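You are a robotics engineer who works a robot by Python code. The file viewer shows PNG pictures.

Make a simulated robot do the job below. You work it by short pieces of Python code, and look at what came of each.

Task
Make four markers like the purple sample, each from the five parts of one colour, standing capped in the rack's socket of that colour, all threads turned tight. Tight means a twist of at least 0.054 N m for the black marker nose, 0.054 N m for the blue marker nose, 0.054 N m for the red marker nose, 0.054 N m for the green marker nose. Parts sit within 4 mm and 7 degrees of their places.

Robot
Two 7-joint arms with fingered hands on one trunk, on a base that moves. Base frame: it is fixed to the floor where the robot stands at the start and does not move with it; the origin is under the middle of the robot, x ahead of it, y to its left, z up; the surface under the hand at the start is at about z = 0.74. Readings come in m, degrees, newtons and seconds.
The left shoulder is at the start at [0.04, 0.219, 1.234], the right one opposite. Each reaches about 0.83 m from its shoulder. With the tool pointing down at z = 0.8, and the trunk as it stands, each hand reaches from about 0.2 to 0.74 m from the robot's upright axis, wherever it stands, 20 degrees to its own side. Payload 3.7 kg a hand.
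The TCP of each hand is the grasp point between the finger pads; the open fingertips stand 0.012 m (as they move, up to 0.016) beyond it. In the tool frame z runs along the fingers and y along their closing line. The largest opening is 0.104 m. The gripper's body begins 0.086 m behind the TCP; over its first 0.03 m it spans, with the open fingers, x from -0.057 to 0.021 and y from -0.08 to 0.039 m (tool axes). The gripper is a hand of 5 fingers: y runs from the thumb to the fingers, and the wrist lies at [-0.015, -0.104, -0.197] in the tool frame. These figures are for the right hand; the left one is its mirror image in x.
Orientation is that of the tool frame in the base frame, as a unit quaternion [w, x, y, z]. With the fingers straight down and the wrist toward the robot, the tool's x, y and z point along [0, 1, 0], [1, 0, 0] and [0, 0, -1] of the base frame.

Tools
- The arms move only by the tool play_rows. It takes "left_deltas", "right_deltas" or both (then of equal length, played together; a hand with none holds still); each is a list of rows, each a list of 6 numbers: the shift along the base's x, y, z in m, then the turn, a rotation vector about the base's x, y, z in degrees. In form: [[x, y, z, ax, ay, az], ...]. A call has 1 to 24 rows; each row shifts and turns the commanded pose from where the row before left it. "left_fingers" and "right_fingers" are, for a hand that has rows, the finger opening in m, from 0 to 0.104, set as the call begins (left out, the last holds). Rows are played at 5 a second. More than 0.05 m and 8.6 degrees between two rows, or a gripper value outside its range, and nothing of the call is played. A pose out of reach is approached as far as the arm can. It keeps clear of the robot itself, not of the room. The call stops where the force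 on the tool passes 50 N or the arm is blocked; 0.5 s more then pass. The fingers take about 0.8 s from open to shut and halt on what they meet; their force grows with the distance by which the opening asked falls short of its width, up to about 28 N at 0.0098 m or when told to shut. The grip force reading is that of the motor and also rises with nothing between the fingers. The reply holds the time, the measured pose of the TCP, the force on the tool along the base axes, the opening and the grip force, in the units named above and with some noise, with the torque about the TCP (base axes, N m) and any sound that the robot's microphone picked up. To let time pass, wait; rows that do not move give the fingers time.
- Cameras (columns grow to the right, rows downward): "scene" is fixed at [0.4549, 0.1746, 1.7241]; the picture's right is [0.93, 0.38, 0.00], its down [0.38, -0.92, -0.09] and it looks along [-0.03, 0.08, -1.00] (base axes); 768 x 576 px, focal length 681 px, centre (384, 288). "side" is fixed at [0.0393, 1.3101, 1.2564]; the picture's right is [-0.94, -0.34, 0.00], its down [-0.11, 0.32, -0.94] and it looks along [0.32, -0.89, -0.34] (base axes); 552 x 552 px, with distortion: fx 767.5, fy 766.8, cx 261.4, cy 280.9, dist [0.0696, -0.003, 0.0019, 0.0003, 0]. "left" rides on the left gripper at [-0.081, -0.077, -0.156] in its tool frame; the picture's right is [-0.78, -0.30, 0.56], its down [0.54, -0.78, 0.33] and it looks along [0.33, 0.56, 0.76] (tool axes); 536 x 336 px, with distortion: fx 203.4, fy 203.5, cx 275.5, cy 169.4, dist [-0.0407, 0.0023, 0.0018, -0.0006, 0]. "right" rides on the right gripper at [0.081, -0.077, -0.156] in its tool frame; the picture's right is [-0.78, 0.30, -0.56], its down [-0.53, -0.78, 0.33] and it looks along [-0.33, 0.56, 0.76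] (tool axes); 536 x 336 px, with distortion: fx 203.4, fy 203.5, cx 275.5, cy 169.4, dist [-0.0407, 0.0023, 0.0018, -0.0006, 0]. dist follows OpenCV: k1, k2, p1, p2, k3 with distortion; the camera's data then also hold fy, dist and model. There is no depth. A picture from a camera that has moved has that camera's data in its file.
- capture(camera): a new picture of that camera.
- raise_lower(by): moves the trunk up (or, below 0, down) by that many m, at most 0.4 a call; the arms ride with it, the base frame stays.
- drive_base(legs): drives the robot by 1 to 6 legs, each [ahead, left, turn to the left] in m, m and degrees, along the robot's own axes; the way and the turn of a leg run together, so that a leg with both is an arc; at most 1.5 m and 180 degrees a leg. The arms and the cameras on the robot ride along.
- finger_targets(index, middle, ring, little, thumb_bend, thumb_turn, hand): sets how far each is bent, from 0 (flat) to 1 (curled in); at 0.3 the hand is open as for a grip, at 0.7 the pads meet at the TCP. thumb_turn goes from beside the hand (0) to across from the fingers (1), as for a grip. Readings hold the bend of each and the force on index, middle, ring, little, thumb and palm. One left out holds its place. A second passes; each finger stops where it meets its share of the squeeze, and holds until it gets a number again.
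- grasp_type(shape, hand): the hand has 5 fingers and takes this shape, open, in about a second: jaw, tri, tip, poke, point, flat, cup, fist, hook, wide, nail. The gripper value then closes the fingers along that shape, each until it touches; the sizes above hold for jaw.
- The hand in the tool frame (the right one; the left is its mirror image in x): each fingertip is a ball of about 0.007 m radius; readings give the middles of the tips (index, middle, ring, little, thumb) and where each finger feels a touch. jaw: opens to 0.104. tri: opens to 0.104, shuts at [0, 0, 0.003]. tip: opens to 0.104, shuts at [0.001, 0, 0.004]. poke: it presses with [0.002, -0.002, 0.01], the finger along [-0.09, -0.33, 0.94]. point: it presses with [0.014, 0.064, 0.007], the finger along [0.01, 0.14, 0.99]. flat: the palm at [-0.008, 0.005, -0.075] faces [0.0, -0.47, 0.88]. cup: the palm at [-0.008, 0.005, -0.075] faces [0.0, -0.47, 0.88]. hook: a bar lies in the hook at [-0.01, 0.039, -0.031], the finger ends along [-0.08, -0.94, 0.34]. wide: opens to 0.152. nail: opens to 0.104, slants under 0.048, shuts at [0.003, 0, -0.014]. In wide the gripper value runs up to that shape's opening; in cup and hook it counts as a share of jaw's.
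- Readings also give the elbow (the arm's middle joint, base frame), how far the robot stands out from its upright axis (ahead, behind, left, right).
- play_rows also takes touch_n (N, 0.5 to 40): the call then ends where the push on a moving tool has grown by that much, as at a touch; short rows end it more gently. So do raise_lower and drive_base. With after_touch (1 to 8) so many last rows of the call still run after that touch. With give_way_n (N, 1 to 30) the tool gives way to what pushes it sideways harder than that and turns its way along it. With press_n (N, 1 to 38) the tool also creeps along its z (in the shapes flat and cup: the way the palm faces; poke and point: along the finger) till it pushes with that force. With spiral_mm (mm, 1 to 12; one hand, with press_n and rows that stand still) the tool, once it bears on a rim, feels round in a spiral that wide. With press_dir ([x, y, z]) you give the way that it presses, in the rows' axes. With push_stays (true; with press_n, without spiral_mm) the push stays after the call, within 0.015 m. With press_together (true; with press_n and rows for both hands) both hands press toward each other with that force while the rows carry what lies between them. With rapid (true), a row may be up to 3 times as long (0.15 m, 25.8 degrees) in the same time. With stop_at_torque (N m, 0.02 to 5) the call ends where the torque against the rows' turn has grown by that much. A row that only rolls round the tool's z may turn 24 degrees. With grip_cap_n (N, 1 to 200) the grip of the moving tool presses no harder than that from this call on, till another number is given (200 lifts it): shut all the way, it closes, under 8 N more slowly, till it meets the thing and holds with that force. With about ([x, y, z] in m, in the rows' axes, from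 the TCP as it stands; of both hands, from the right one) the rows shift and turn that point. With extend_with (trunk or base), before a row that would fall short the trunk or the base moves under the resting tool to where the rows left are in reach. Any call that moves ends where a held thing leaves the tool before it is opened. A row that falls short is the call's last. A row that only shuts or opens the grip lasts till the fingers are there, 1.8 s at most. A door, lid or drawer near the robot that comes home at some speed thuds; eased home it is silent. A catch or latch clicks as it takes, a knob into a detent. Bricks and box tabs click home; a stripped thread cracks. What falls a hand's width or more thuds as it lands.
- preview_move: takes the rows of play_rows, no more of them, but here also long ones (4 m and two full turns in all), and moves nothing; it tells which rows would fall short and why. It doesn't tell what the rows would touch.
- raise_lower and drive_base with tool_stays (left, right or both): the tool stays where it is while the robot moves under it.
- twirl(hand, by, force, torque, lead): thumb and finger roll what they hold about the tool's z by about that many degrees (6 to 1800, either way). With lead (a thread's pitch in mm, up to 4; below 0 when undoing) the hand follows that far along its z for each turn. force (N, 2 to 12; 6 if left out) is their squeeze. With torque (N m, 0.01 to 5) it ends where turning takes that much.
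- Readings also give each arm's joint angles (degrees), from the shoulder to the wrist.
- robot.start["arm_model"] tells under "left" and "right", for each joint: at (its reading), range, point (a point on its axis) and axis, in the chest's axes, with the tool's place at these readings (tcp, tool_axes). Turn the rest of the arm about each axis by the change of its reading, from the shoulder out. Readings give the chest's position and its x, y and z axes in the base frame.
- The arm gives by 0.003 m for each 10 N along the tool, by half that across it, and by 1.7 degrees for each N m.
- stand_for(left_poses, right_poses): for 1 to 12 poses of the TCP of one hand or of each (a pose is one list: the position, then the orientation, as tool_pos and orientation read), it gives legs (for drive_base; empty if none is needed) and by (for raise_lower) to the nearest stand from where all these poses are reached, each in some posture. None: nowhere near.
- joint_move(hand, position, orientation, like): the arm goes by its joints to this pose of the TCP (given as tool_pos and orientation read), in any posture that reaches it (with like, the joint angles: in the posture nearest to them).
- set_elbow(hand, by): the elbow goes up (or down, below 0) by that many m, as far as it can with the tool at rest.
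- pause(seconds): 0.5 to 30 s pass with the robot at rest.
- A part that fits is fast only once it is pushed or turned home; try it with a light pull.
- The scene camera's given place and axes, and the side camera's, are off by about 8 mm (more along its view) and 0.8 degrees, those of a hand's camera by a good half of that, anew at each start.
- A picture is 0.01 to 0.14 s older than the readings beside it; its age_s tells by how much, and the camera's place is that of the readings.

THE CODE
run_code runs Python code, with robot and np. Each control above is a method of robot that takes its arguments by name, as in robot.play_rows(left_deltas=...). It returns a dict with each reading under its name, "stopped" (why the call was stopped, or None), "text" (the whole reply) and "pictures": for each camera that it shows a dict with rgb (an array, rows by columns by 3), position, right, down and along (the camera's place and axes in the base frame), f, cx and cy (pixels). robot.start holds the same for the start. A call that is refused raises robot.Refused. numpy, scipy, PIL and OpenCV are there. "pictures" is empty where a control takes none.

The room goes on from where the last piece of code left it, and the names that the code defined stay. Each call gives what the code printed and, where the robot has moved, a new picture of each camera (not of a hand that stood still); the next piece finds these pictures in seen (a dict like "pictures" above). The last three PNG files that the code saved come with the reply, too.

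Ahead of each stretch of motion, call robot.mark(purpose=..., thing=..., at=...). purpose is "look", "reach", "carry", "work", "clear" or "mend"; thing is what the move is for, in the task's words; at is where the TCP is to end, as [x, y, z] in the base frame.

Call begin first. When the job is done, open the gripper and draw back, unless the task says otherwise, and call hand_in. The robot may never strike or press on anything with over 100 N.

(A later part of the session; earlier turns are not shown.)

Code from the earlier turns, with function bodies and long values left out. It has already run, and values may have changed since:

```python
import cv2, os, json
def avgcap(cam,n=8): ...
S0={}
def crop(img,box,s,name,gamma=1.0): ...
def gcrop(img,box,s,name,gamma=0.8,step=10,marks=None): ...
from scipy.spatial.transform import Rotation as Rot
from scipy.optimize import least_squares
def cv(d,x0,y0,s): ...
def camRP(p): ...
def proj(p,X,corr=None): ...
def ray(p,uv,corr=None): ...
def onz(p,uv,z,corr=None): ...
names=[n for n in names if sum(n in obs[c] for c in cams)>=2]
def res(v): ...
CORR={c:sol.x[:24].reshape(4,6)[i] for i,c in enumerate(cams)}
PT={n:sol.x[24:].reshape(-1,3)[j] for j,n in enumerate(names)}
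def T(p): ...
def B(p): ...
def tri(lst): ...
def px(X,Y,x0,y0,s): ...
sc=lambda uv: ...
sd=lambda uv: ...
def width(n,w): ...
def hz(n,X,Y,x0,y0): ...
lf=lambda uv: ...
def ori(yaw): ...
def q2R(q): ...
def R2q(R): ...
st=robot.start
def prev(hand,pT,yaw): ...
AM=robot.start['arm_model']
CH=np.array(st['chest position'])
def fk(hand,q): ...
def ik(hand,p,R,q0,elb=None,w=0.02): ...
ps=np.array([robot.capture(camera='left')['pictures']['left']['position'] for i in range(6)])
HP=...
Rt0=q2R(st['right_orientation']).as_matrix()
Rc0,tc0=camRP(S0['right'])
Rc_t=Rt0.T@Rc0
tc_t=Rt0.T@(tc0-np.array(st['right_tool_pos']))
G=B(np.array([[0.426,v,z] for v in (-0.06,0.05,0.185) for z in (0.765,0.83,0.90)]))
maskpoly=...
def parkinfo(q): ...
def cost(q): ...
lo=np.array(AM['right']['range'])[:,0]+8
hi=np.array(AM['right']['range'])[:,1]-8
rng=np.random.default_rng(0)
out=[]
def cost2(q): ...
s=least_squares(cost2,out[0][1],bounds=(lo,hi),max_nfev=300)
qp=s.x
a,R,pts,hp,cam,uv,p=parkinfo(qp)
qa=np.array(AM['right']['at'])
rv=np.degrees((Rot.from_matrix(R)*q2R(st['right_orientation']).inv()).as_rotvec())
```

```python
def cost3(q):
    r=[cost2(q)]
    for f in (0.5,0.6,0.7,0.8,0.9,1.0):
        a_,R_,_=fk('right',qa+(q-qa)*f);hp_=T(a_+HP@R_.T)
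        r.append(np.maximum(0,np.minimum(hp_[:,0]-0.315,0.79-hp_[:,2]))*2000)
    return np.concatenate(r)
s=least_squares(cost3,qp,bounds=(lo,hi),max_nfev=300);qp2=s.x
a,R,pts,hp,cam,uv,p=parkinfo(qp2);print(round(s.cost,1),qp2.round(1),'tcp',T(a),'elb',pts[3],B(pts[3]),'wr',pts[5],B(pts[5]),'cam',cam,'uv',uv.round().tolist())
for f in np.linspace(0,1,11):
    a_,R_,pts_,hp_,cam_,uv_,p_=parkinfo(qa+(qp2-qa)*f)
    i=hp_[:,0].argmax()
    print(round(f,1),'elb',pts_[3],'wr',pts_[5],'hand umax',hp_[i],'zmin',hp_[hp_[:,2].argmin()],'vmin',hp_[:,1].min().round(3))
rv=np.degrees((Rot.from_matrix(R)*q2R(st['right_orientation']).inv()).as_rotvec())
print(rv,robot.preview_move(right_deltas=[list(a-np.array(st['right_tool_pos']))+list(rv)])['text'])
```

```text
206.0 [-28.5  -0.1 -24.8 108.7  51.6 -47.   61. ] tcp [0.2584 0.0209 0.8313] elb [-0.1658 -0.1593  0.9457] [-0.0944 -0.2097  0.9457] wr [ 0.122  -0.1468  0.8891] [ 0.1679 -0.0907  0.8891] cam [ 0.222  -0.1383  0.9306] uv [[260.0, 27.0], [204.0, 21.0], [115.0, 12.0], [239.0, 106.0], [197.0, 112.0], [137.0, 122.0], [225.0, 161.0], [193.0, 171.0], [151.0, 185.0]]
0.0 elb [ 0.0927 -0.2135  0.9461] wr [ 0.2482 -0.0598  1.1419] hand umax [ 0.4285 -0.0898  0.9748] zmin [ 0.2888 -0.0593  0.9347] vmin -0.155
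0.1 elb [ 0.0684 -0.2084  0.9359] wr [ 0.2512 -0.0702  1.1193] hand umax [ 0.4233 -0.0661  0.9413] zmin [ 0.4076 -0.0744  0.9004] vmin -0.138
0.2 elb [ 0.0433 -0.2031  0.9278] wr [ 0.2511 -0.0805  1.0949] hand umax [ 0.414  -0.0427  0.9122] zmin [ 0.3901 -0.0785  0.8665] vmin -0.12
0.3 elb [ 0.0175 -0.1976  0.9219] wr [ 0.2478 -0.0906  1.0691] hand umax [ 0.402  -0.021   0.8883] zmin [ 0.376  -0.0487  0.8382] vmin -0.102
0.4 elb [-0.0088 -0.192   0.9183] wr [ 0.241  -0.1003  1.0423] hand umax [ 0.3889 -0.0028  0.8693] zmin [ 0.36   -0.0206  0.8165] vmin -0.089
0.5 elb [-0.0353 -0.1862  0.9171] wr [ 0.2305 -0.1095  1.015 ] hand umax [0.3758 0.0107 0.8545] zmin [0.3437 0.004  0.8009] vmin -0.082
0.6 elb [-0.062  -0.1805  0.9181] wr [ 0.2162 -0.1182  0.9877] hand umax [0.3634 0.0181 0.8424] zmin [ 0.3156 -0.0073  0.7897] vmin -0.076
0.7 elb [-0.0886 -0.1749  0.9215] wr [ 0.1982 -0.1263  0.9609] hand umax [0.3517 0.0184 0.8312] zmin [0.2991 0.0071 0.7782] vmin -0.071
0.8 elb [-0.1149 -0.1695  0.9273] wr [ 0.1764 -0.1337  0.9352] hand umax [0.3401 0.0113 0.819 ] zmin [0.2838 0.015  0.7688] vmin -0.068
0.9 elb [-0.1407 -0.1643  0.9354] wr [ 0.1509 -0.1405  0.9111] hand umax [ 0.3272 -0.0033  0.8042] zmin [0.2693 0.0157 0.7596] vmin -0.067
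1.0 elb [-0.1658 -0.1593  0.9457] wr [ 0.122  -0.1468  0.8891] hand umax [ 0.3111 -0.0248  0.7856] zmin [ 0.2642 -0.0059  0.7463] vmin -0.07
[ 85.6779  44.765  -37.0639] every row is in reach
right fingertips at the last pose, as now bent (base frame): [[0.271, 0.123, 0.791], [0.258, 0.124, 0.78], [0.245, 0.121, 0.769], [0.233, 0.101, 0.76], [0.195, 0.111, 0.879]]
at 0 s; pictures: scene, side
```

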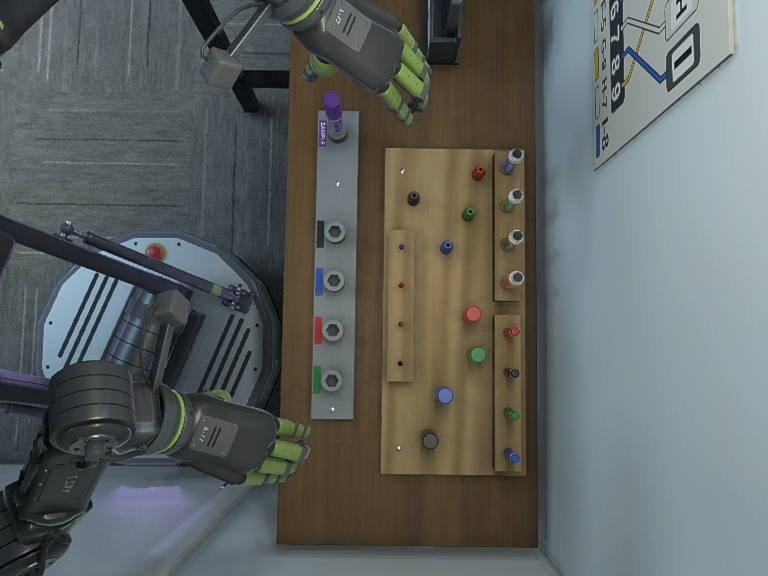

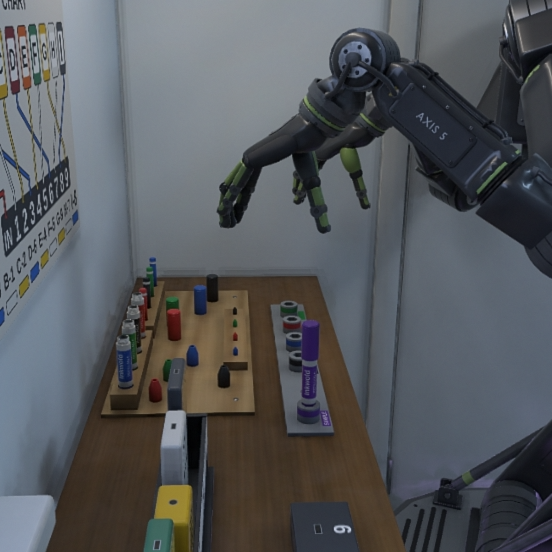

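```python
LOG=[]
def show(r,hand='left'):
    global last
    last=r
    p=np.array(r[hand+'_tool_pos']);R=q2R(r[hand+'_orientation'])
    e=np.degrees((R*ori(0).inv()).as_rotvec())
    print('t',r['clock'],'stop',r['stopped'],'| T',T(p),'rot(uvz)',T(e).round(1),'F',T(r[hand+'_contact_force']).round(1),'M',T(r[hand+'_wrist_torque']).round(3),'w',r[hand+'_gripper_width'],'g',r[hand+'_gripper_force'],'ff',r[hand+'_finger forces'])
    std=('left_','right_','clock','trunk travel','robot x','stands out','chest ')
    for l in r['text'].split('\n'):
        if not l.startswith(std): print('   >>',l)
robot.mark(purpose='clear',thing="right hand, out of the way of the rack",at=[float(x) for x in a])
r=robot.joint_move(hand='right',position=[float(x) for x in a],orientation=[float(x) for x in R2q(Rot.from_matrix(R))],like=[float(x) for x in qp2])
print(r['text'])
```

```text
clock: 3.2
left_tool_pos: [0.3303, 0.425, 1.0037]
left_orientation: [0.001, 0.707, 0.708, 0.0]
left_contact_force: [0.2, -0.7, -0.2]
left_wrist_torque: [-0.01, -0.01, 0.03]
left_gripper_width: 0.1037
left_gripper_force: 0.1
left_shape: jaw
left_bend: [0.3, 0.3, 0.3, 0.3, 0.3, 0.97]
left_finger forces: [0.0, 0.0, 0.0, 0.0, 0.0, 0.0]
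left_fingertips: [[-0.0065, 0.058, 0.0025], [0.0115, 0.0598, 0.0046], [0.0284, 0.0598, 0.0001], [0.0433, 0.0572, -0.0189], [0.0001, -0.0587, 0.0011]]
left_joint angles: [-19.4, 47.6, 42.8, 131.1, 60.0, -89.7, 8.1]
left_elbow: [-0.015, 0.4657, 1.0362]
right_tool_pos: [0.2322, 0.1163, 0.8315]
right_orientation: [0.701, -0.636, -0.239, -0.218]
right_contact_force: [-0.4, -0.6, 0.0]
right_wrist_torque: [0.02, -0.02, 0.0]
right_gripper_width: 0.1034
right_gripper_force: 0.0
right_shape: jaw
right_bend: [0.3, 0.3, 0.3, 0.3, 0.3, 0.97]
right_finger forces: [0.0, 0.0, 0.0, 0.1, 0.1, 0.1]
right_fingertips: [[0.0057, 0.0579, 0.003], [-0.0107, 0.0585, 0.0042], [-0.0275, 0.0584, -0.0001], [-0.0425, 0.0569, -0.0184], [0.0003, -0.0589, 0.0016]]
right_joint angles: [-21.5, 11.5, -36.1, 108.7, 51.0, -35.8, 74.7]
right_elbow: [-0.057, -0.2716, 0.9358]
trunk travel left (down, up): [-0.471, 0.0]
robot x, y, heading: [0.0008, 0.0026, -0.3]
stands out: [0.407, 0.289, 0.538, 0.337]
chest position: [-0.0006, 0.0019, 1.2324]
chest axes: [[1.0, 0.0, 0.0003], [0.0, 1.0, -0.0017], [-0.0003, 0.0017, 1.0]]
at 3 s; pictures: scene, right, side
```

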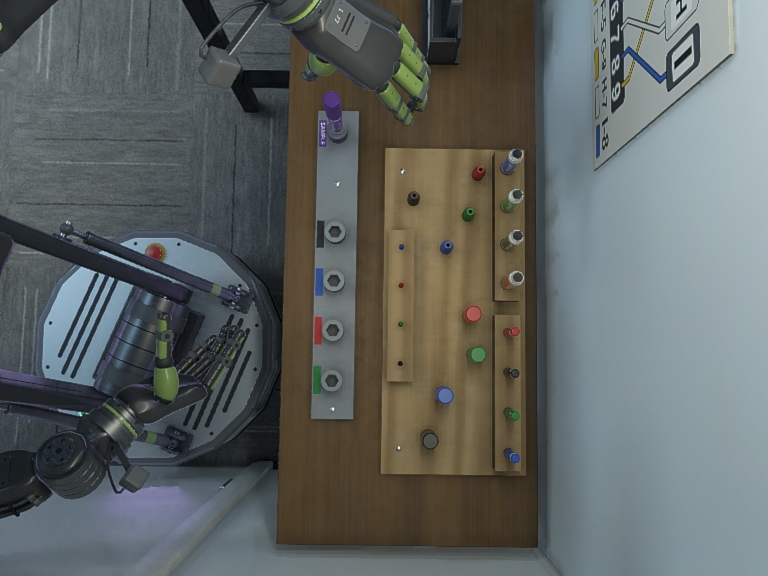

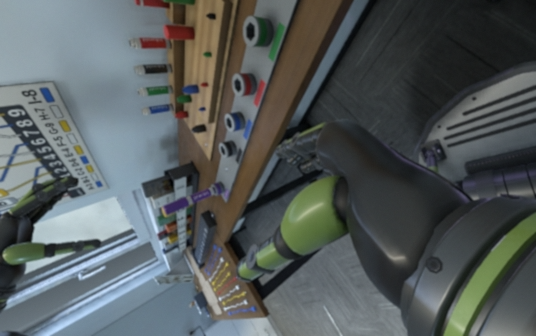

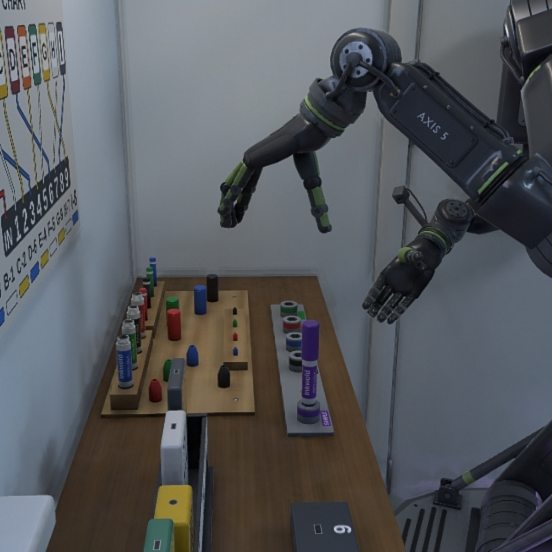

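```python
S1={'right':avgcap('right',12)[0]}
pb=PT['ba_b']
robot.mark(purpose='reach',thing='blue marker barrel',at=[float(pb[0]),float(pb[1]),0.82])
r=robot.grasp_type(shape='tri',hand='left')
show(r);print(r['left_fingertips'],r['left_bend'])
s_=avgcap('side',6)[0];gcrop(s_['rgb'],(190,60,390,260),5,'a.png')
gcrop(S1['right']['rgb'],(110,0,330,230),5,'b.png')
```

```text
t 4.1 stop None | T [0.4648 0.2712 1.0037] rot(uvz) [ -0.1  -0.1 -21.8] F [-0.6  0.3  0.5] M [0.011 0.028 0.01 ] w 0.1018 g 0.1 ff [0.0, 0.1, 0.1, 0.0, 0.0, 0.0]
[[-0.008, 0.0584, 0.0035], [0.0084, 0.0584, 0.0041], [0.0251, -0.0066, -0.0515], [0.037, -0.0089, -0.0558], [0.0001, -0.0587, 0.0011]] [0.31, 0.3, 0.93, 0.92, 0.3, 0.97]
at 4 s; pictures: scene, side, a.png, b.png
```

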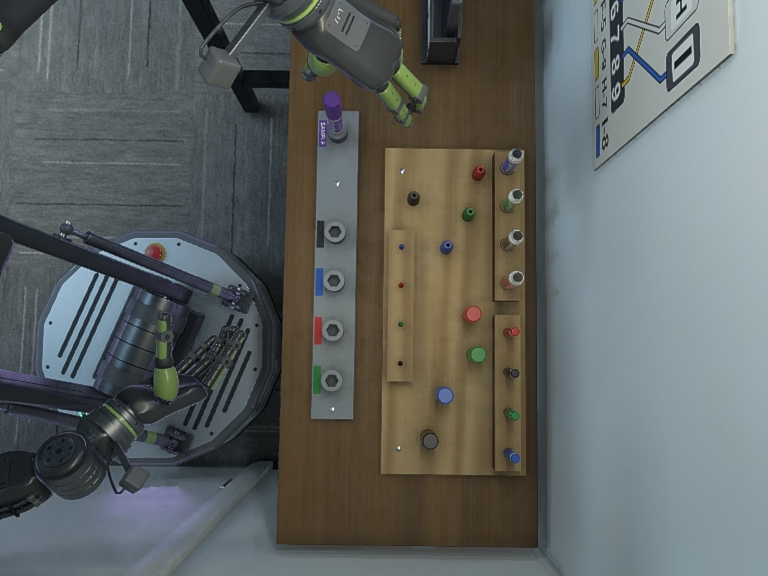

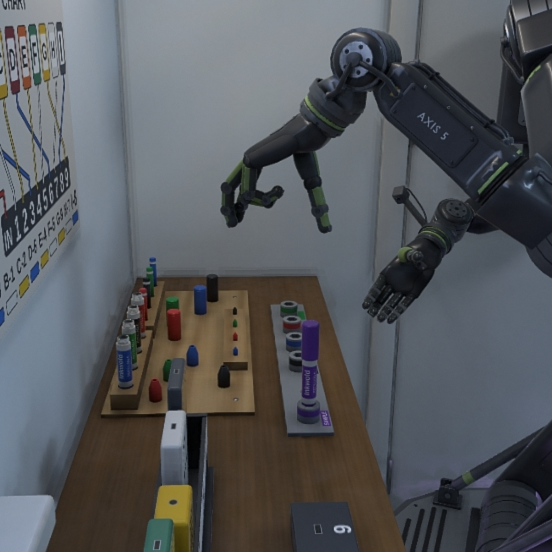

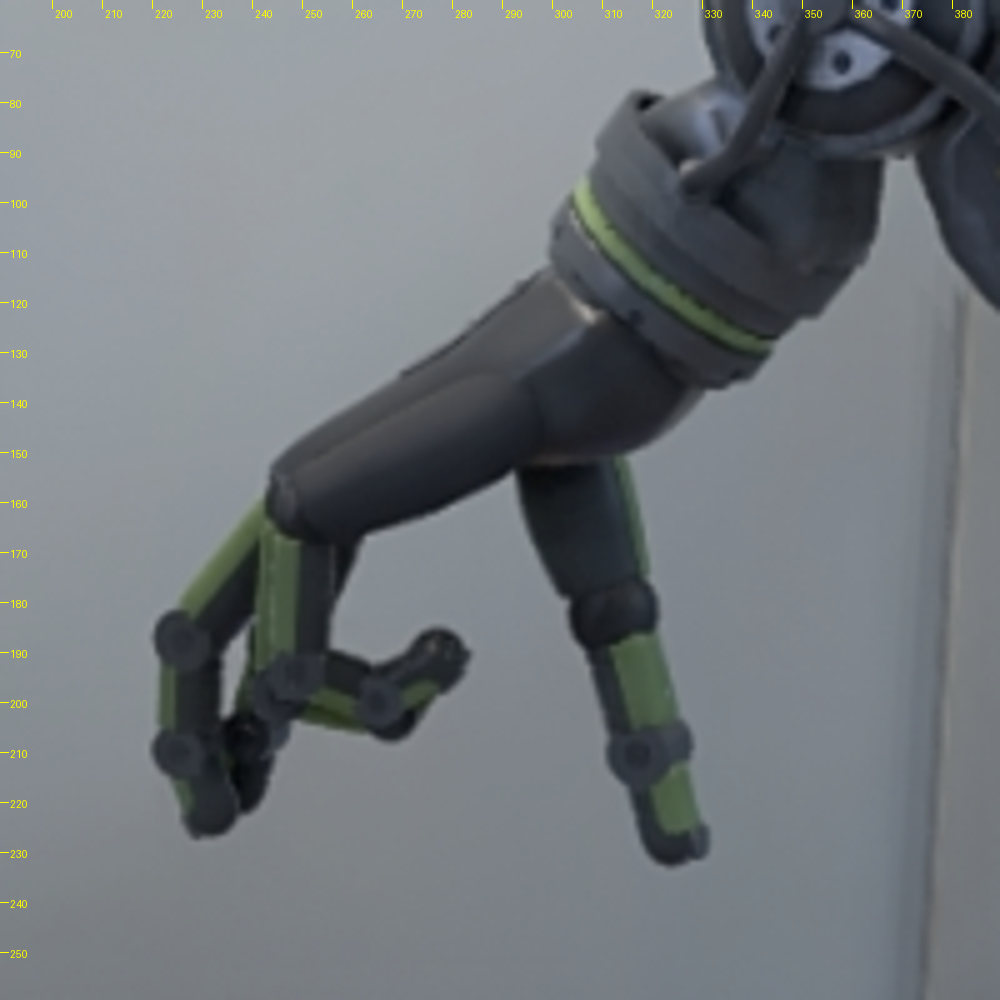

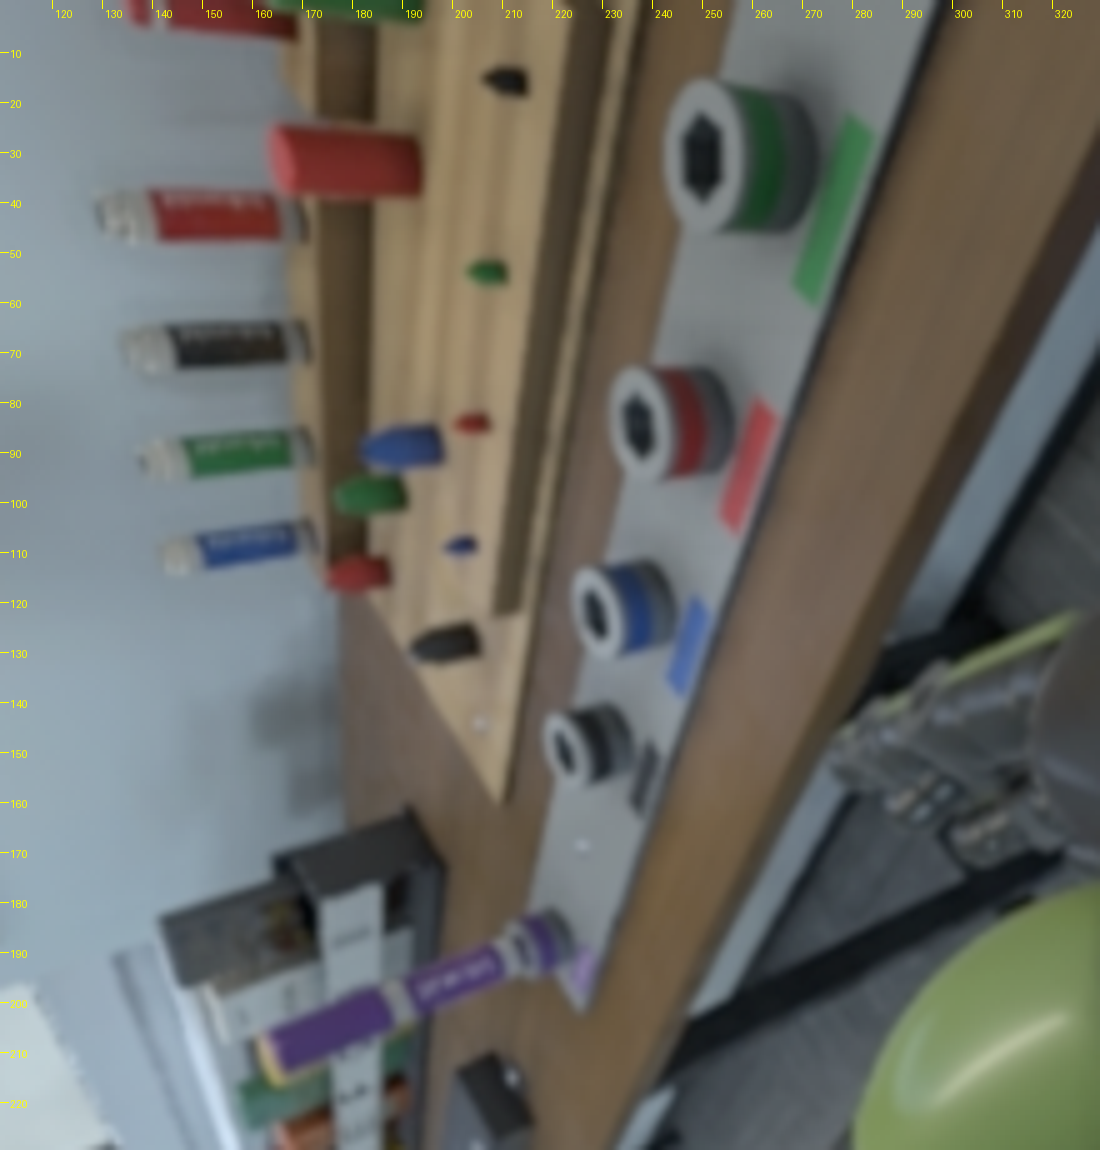

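```python
def cur():
    return T(last['left_tool_pos']),q2R(last['left_orientation'])
def blend(pts,rad):
    pts=[np.array(p,float) for p in pts];out=[pts[0]]
    for i in range(1,len(pts)-1):
        a,b,c=pts[i-1],pts[i],pts[i+1]
        ra=min(rad,np.linalg.norm(b-a)*0.5);rc=min(rad,np.linalg.norm(c-b)*0.5)
        p0=b+(a-b)/np.linalg.norm(a-b)*ra;p1=b+(c-b)/np.linalg.norm(c-b)*rc
        for t in np.linspace(0,1,12): out.append((1-t)**2*p0+2*t*(1-t)*b+t*t*p1)
    out.append(pts[-1]);return np.array(out)
def mkrows(wps,R1=None,step=0.03,rad=0.03,n=None,ease=True):
    p0,R0=cur()
    path=blend([p0]+list(wps),rad)
    s=np.concatenate([[0],np.cumsum(np.linalg.norm(np.diff(path,axis=0),axis=1))])
    rv=np.zeros(3) if R1 is None else np.degrees((R1*R0.inv()).as_rotvec())
    if n is None: n=int(min(24,max(np.ceil(s[-1]/step*(1.25 if ease else 1)),np.ceil(np.linalg.norm(rv)/5.5),1)))
    t=np.linspace(0,1,n+1)
    f=0.5*t+0.5*(3*t**2-2*t**3) if ease else t
    P=np.stack([np.interp(f*s[-1],s,path[:,k]) for k in range(3)],1)
    return [[float(x) for x in list(B(P[i+1]-P[i]))+list(rv*(f[i+1]-f[i]))] for i in range(n)]
def go(wps,R1=None,step=0.03,rad=0.03,n=None,ease=True,hold=0,**kw):
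    rows=mkrows(wps,R1,step,rad,n,ease)+[[0.]*6]*hold
    r=robot.play_rows(left_deltas=rows,**kw);show(r);return r
def mark(purpose,thing,pT): robot.mark(purpose=purpose,thing=thing,at=[float(x) for x in B(pT)])
r=go([(0.648,0.2604,0.885)],ori(0),left_fingers=0.04)
print(r['left_fingertips'],r['left_joint angles'],r['left_elbow'])
def snap(cs=('scene','side','left','right'),n=6):
    d={c:avgcap(c,n)[0] for c in cs};d['r']=last;return d
A1=snap()
def tool2base(r,pts):
    return np.array(r['left_tool_pos'])+np.atleast_2d(pts)@q2R(r['left_orientation']).as_matrix().T
tips=tool2base(r,r['left_fingertips'])
gcrop(A1['side']['rgb'],(60,210,260,410),5,'a.png',marks=proj(A1['side'],tips,CORR['side']))
gcrop(A1['left']['rgb'],(190,90,390,290),5,'b.png',marks=proj(A1['left'],tips,CORR['left']))
gcrop(A1['scene']['rgb'],(400,80,600,280),5,'c.png',marks=proj(A1['scene'],tips,CORR['scene']))
```

```text
t 7.1 stop None | T [0.6483 0.2594 0.8866] rot(uvz) [-0.1  0.3 -0. ] F [1.  1.3 0.2] M [-0.026 -0.011  0.02 ] w 0.0384 g 0.1 ff [0.0, 0.1, 0.1, 0.0, 0.0, 0.1]
   >> left joints allow a turn about the tool's z of: [100.0, -130.0]
[[-0.0093, 0.0267, 0.0043], [0.0095, 0.027, 0.0041], [0.0246, -0.0071, -0.0557], [0.037, -0.0078, -0.0615], [0.0002, -0.0283, 0.0033]] [14.9, 43.8, 1.5, 90.5, 30.5, -71.9, 21.3] [0.1182, 0.4384, 1.0175]
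at 7 s; pictures: scene, left, side, a.png, b.png, c.png
```

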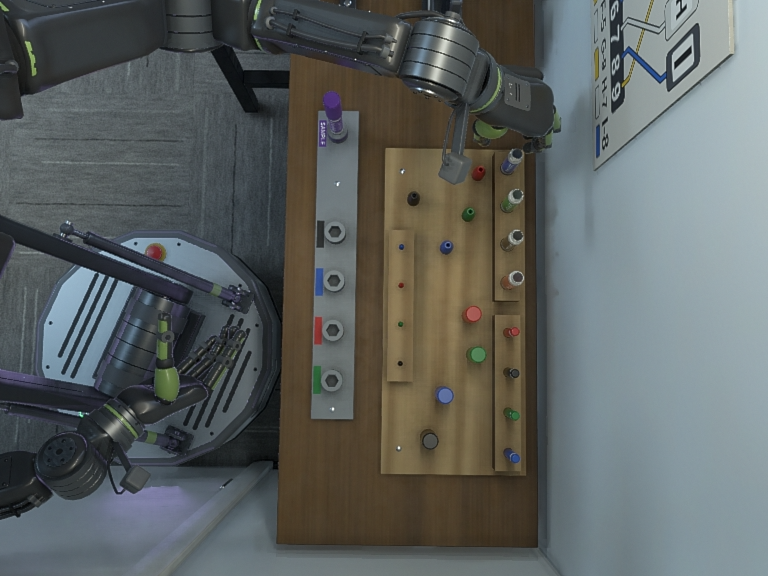

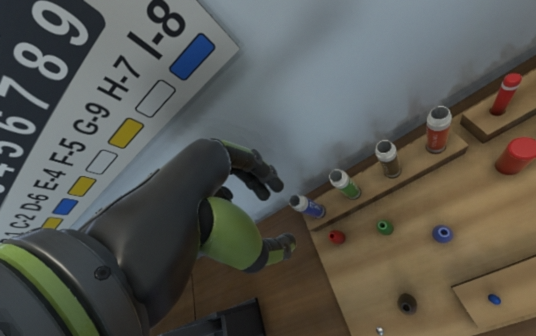

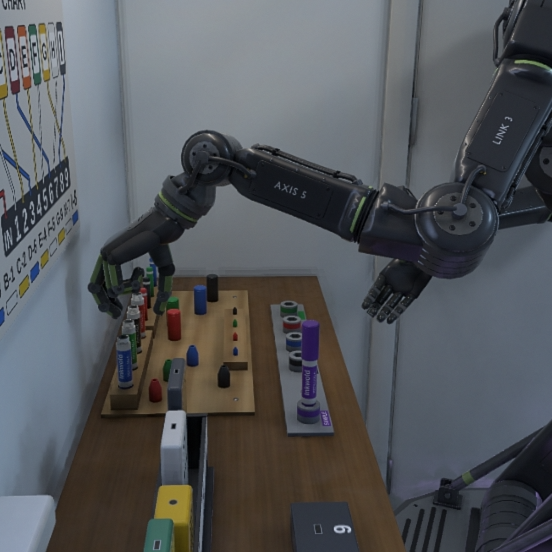

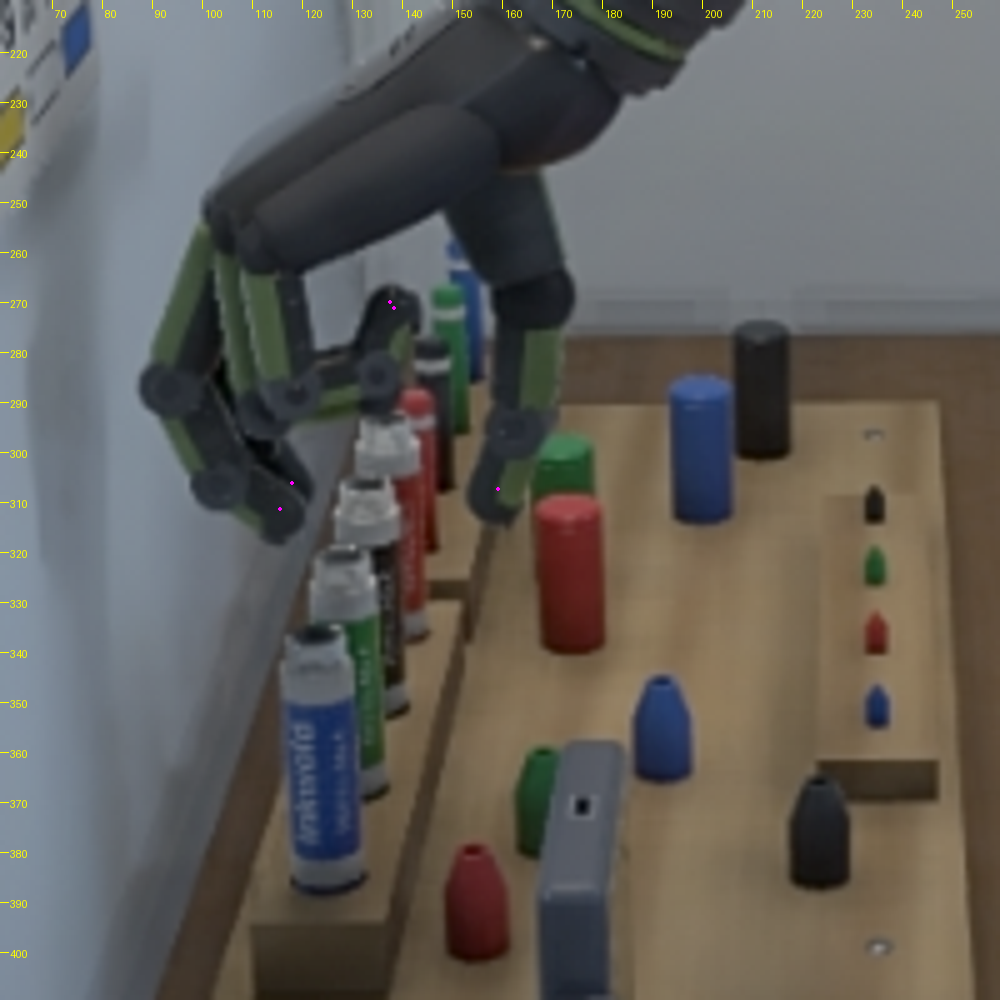

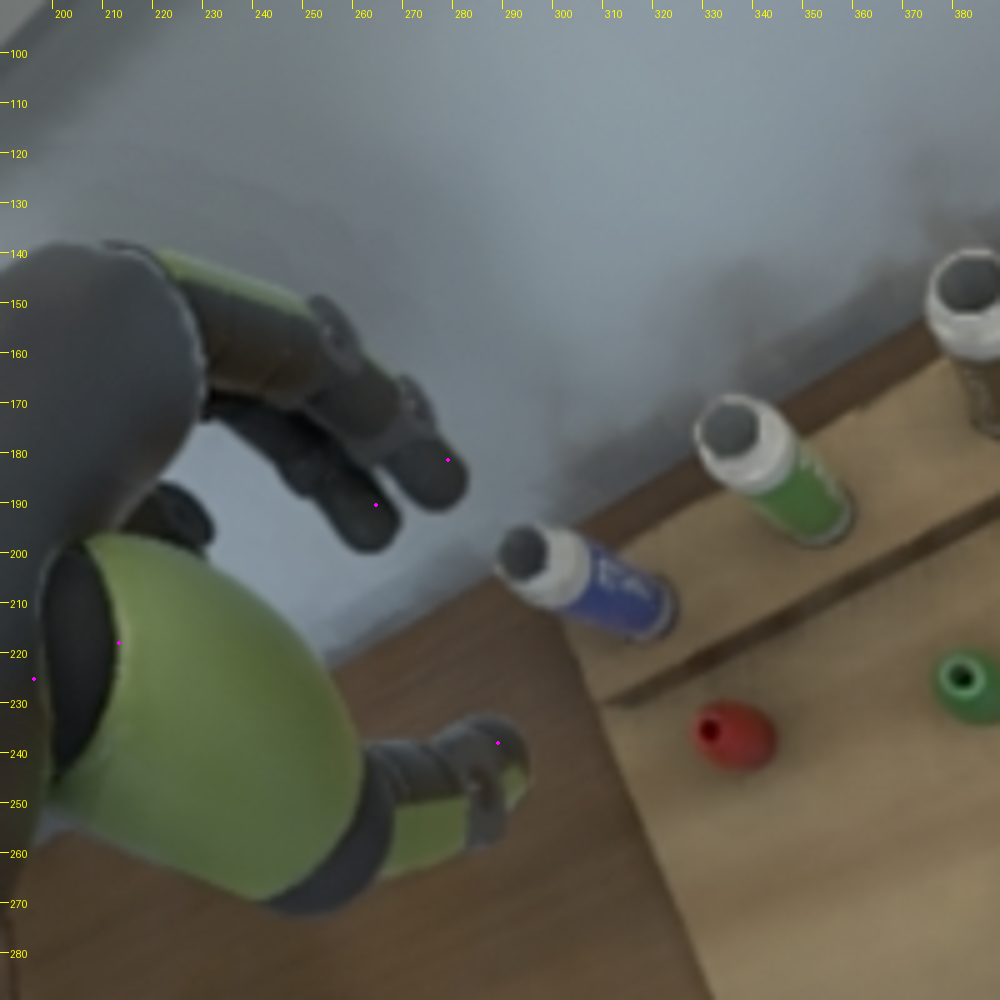

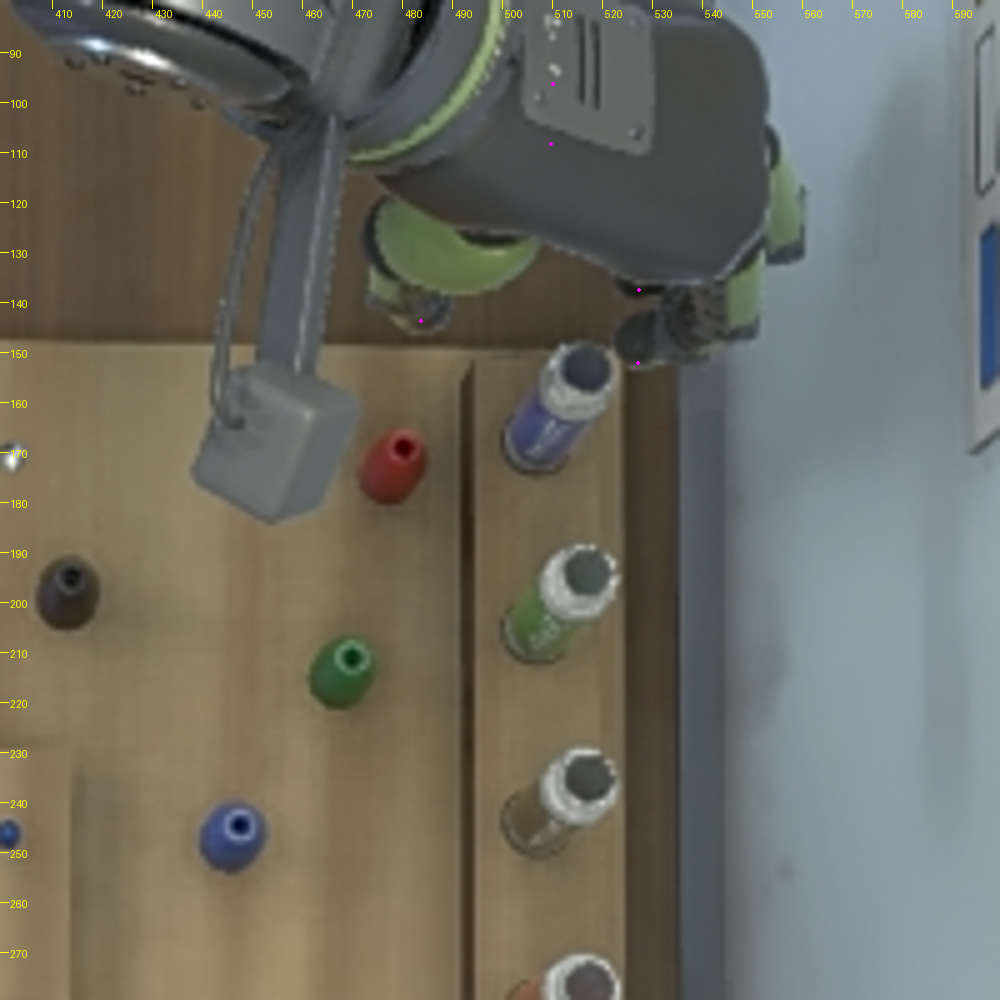

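```python
allp=np.array([PT[n] for n in names])
gcrop(A1['left']['rgb'],(336,60,536,210),7,'a.png',marks=proj(A1['left'],allp,CORR['left']))
gcrop(A1['left']['rgb'],(336,190,536,336),7,'b.png',marks=proj(A1['left'],allp,CORR['left']))
gcrop(S1['right']['rgb'],(120,0,290,225),6,'c.png',marks=proj(S1['right'],allp,CORR['right']))
print(sorted(os.listdir('pics'))[:20],len(os.listdir('pics')))
def shift(a,b,box):
    x0,y0,x1,y1=box
    ga=cv2.cvtColor(np.asarray(a,np.float32),cv2.COLOR_RGB2GRAY)[y0:y1,x0:x1];gb=cv2.cvtColor(np.asarray(b,np.float32),cv2.COLOR_RGB2GRAY)[y0:y1,x0:x1]
    w=np.eye(2,3,dtype=np.float32)
    cc,w=cv2.findTransformECC(ga,gb,w,cv2.MOTION_TRANSLATION,(3,100,1e-6),None,1);return w[:,2],cc
print(shift(S0['side']['f32'],s_['f32'],(300,20,400,110)))
print(shift(S1['right']['f32'],A1['right']['f32'],(170,0,290,170)),S1['right']['position'],A1['right']['position'])
```

```text
['000_left.json', '000_left.png', '000_right.json', '000_right.png', '000_scene.json', '000_scene.png', '000_side.json', '000_side.png', '001_left.json', '001_left.png', '001_right.json', '001_right.png', '001_scene.json', '001_scene.png', '001_side.json', '001_side.png', '002_scene.json', '002_scene.png', '003_scene.json', '003_scene.png'] 264
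(array([ 1.0697, -0.152 ], dtype=float32), 0.986289393297523)
(array([0.0294, 0.4722], dtype=float32), 0.9867280952243863) [ 0.2587 -0.0478  0.93  ] [ 0.2595 -0.0476  0.9311]
at 7 s; pictures: a.png, b.png, c.png
```

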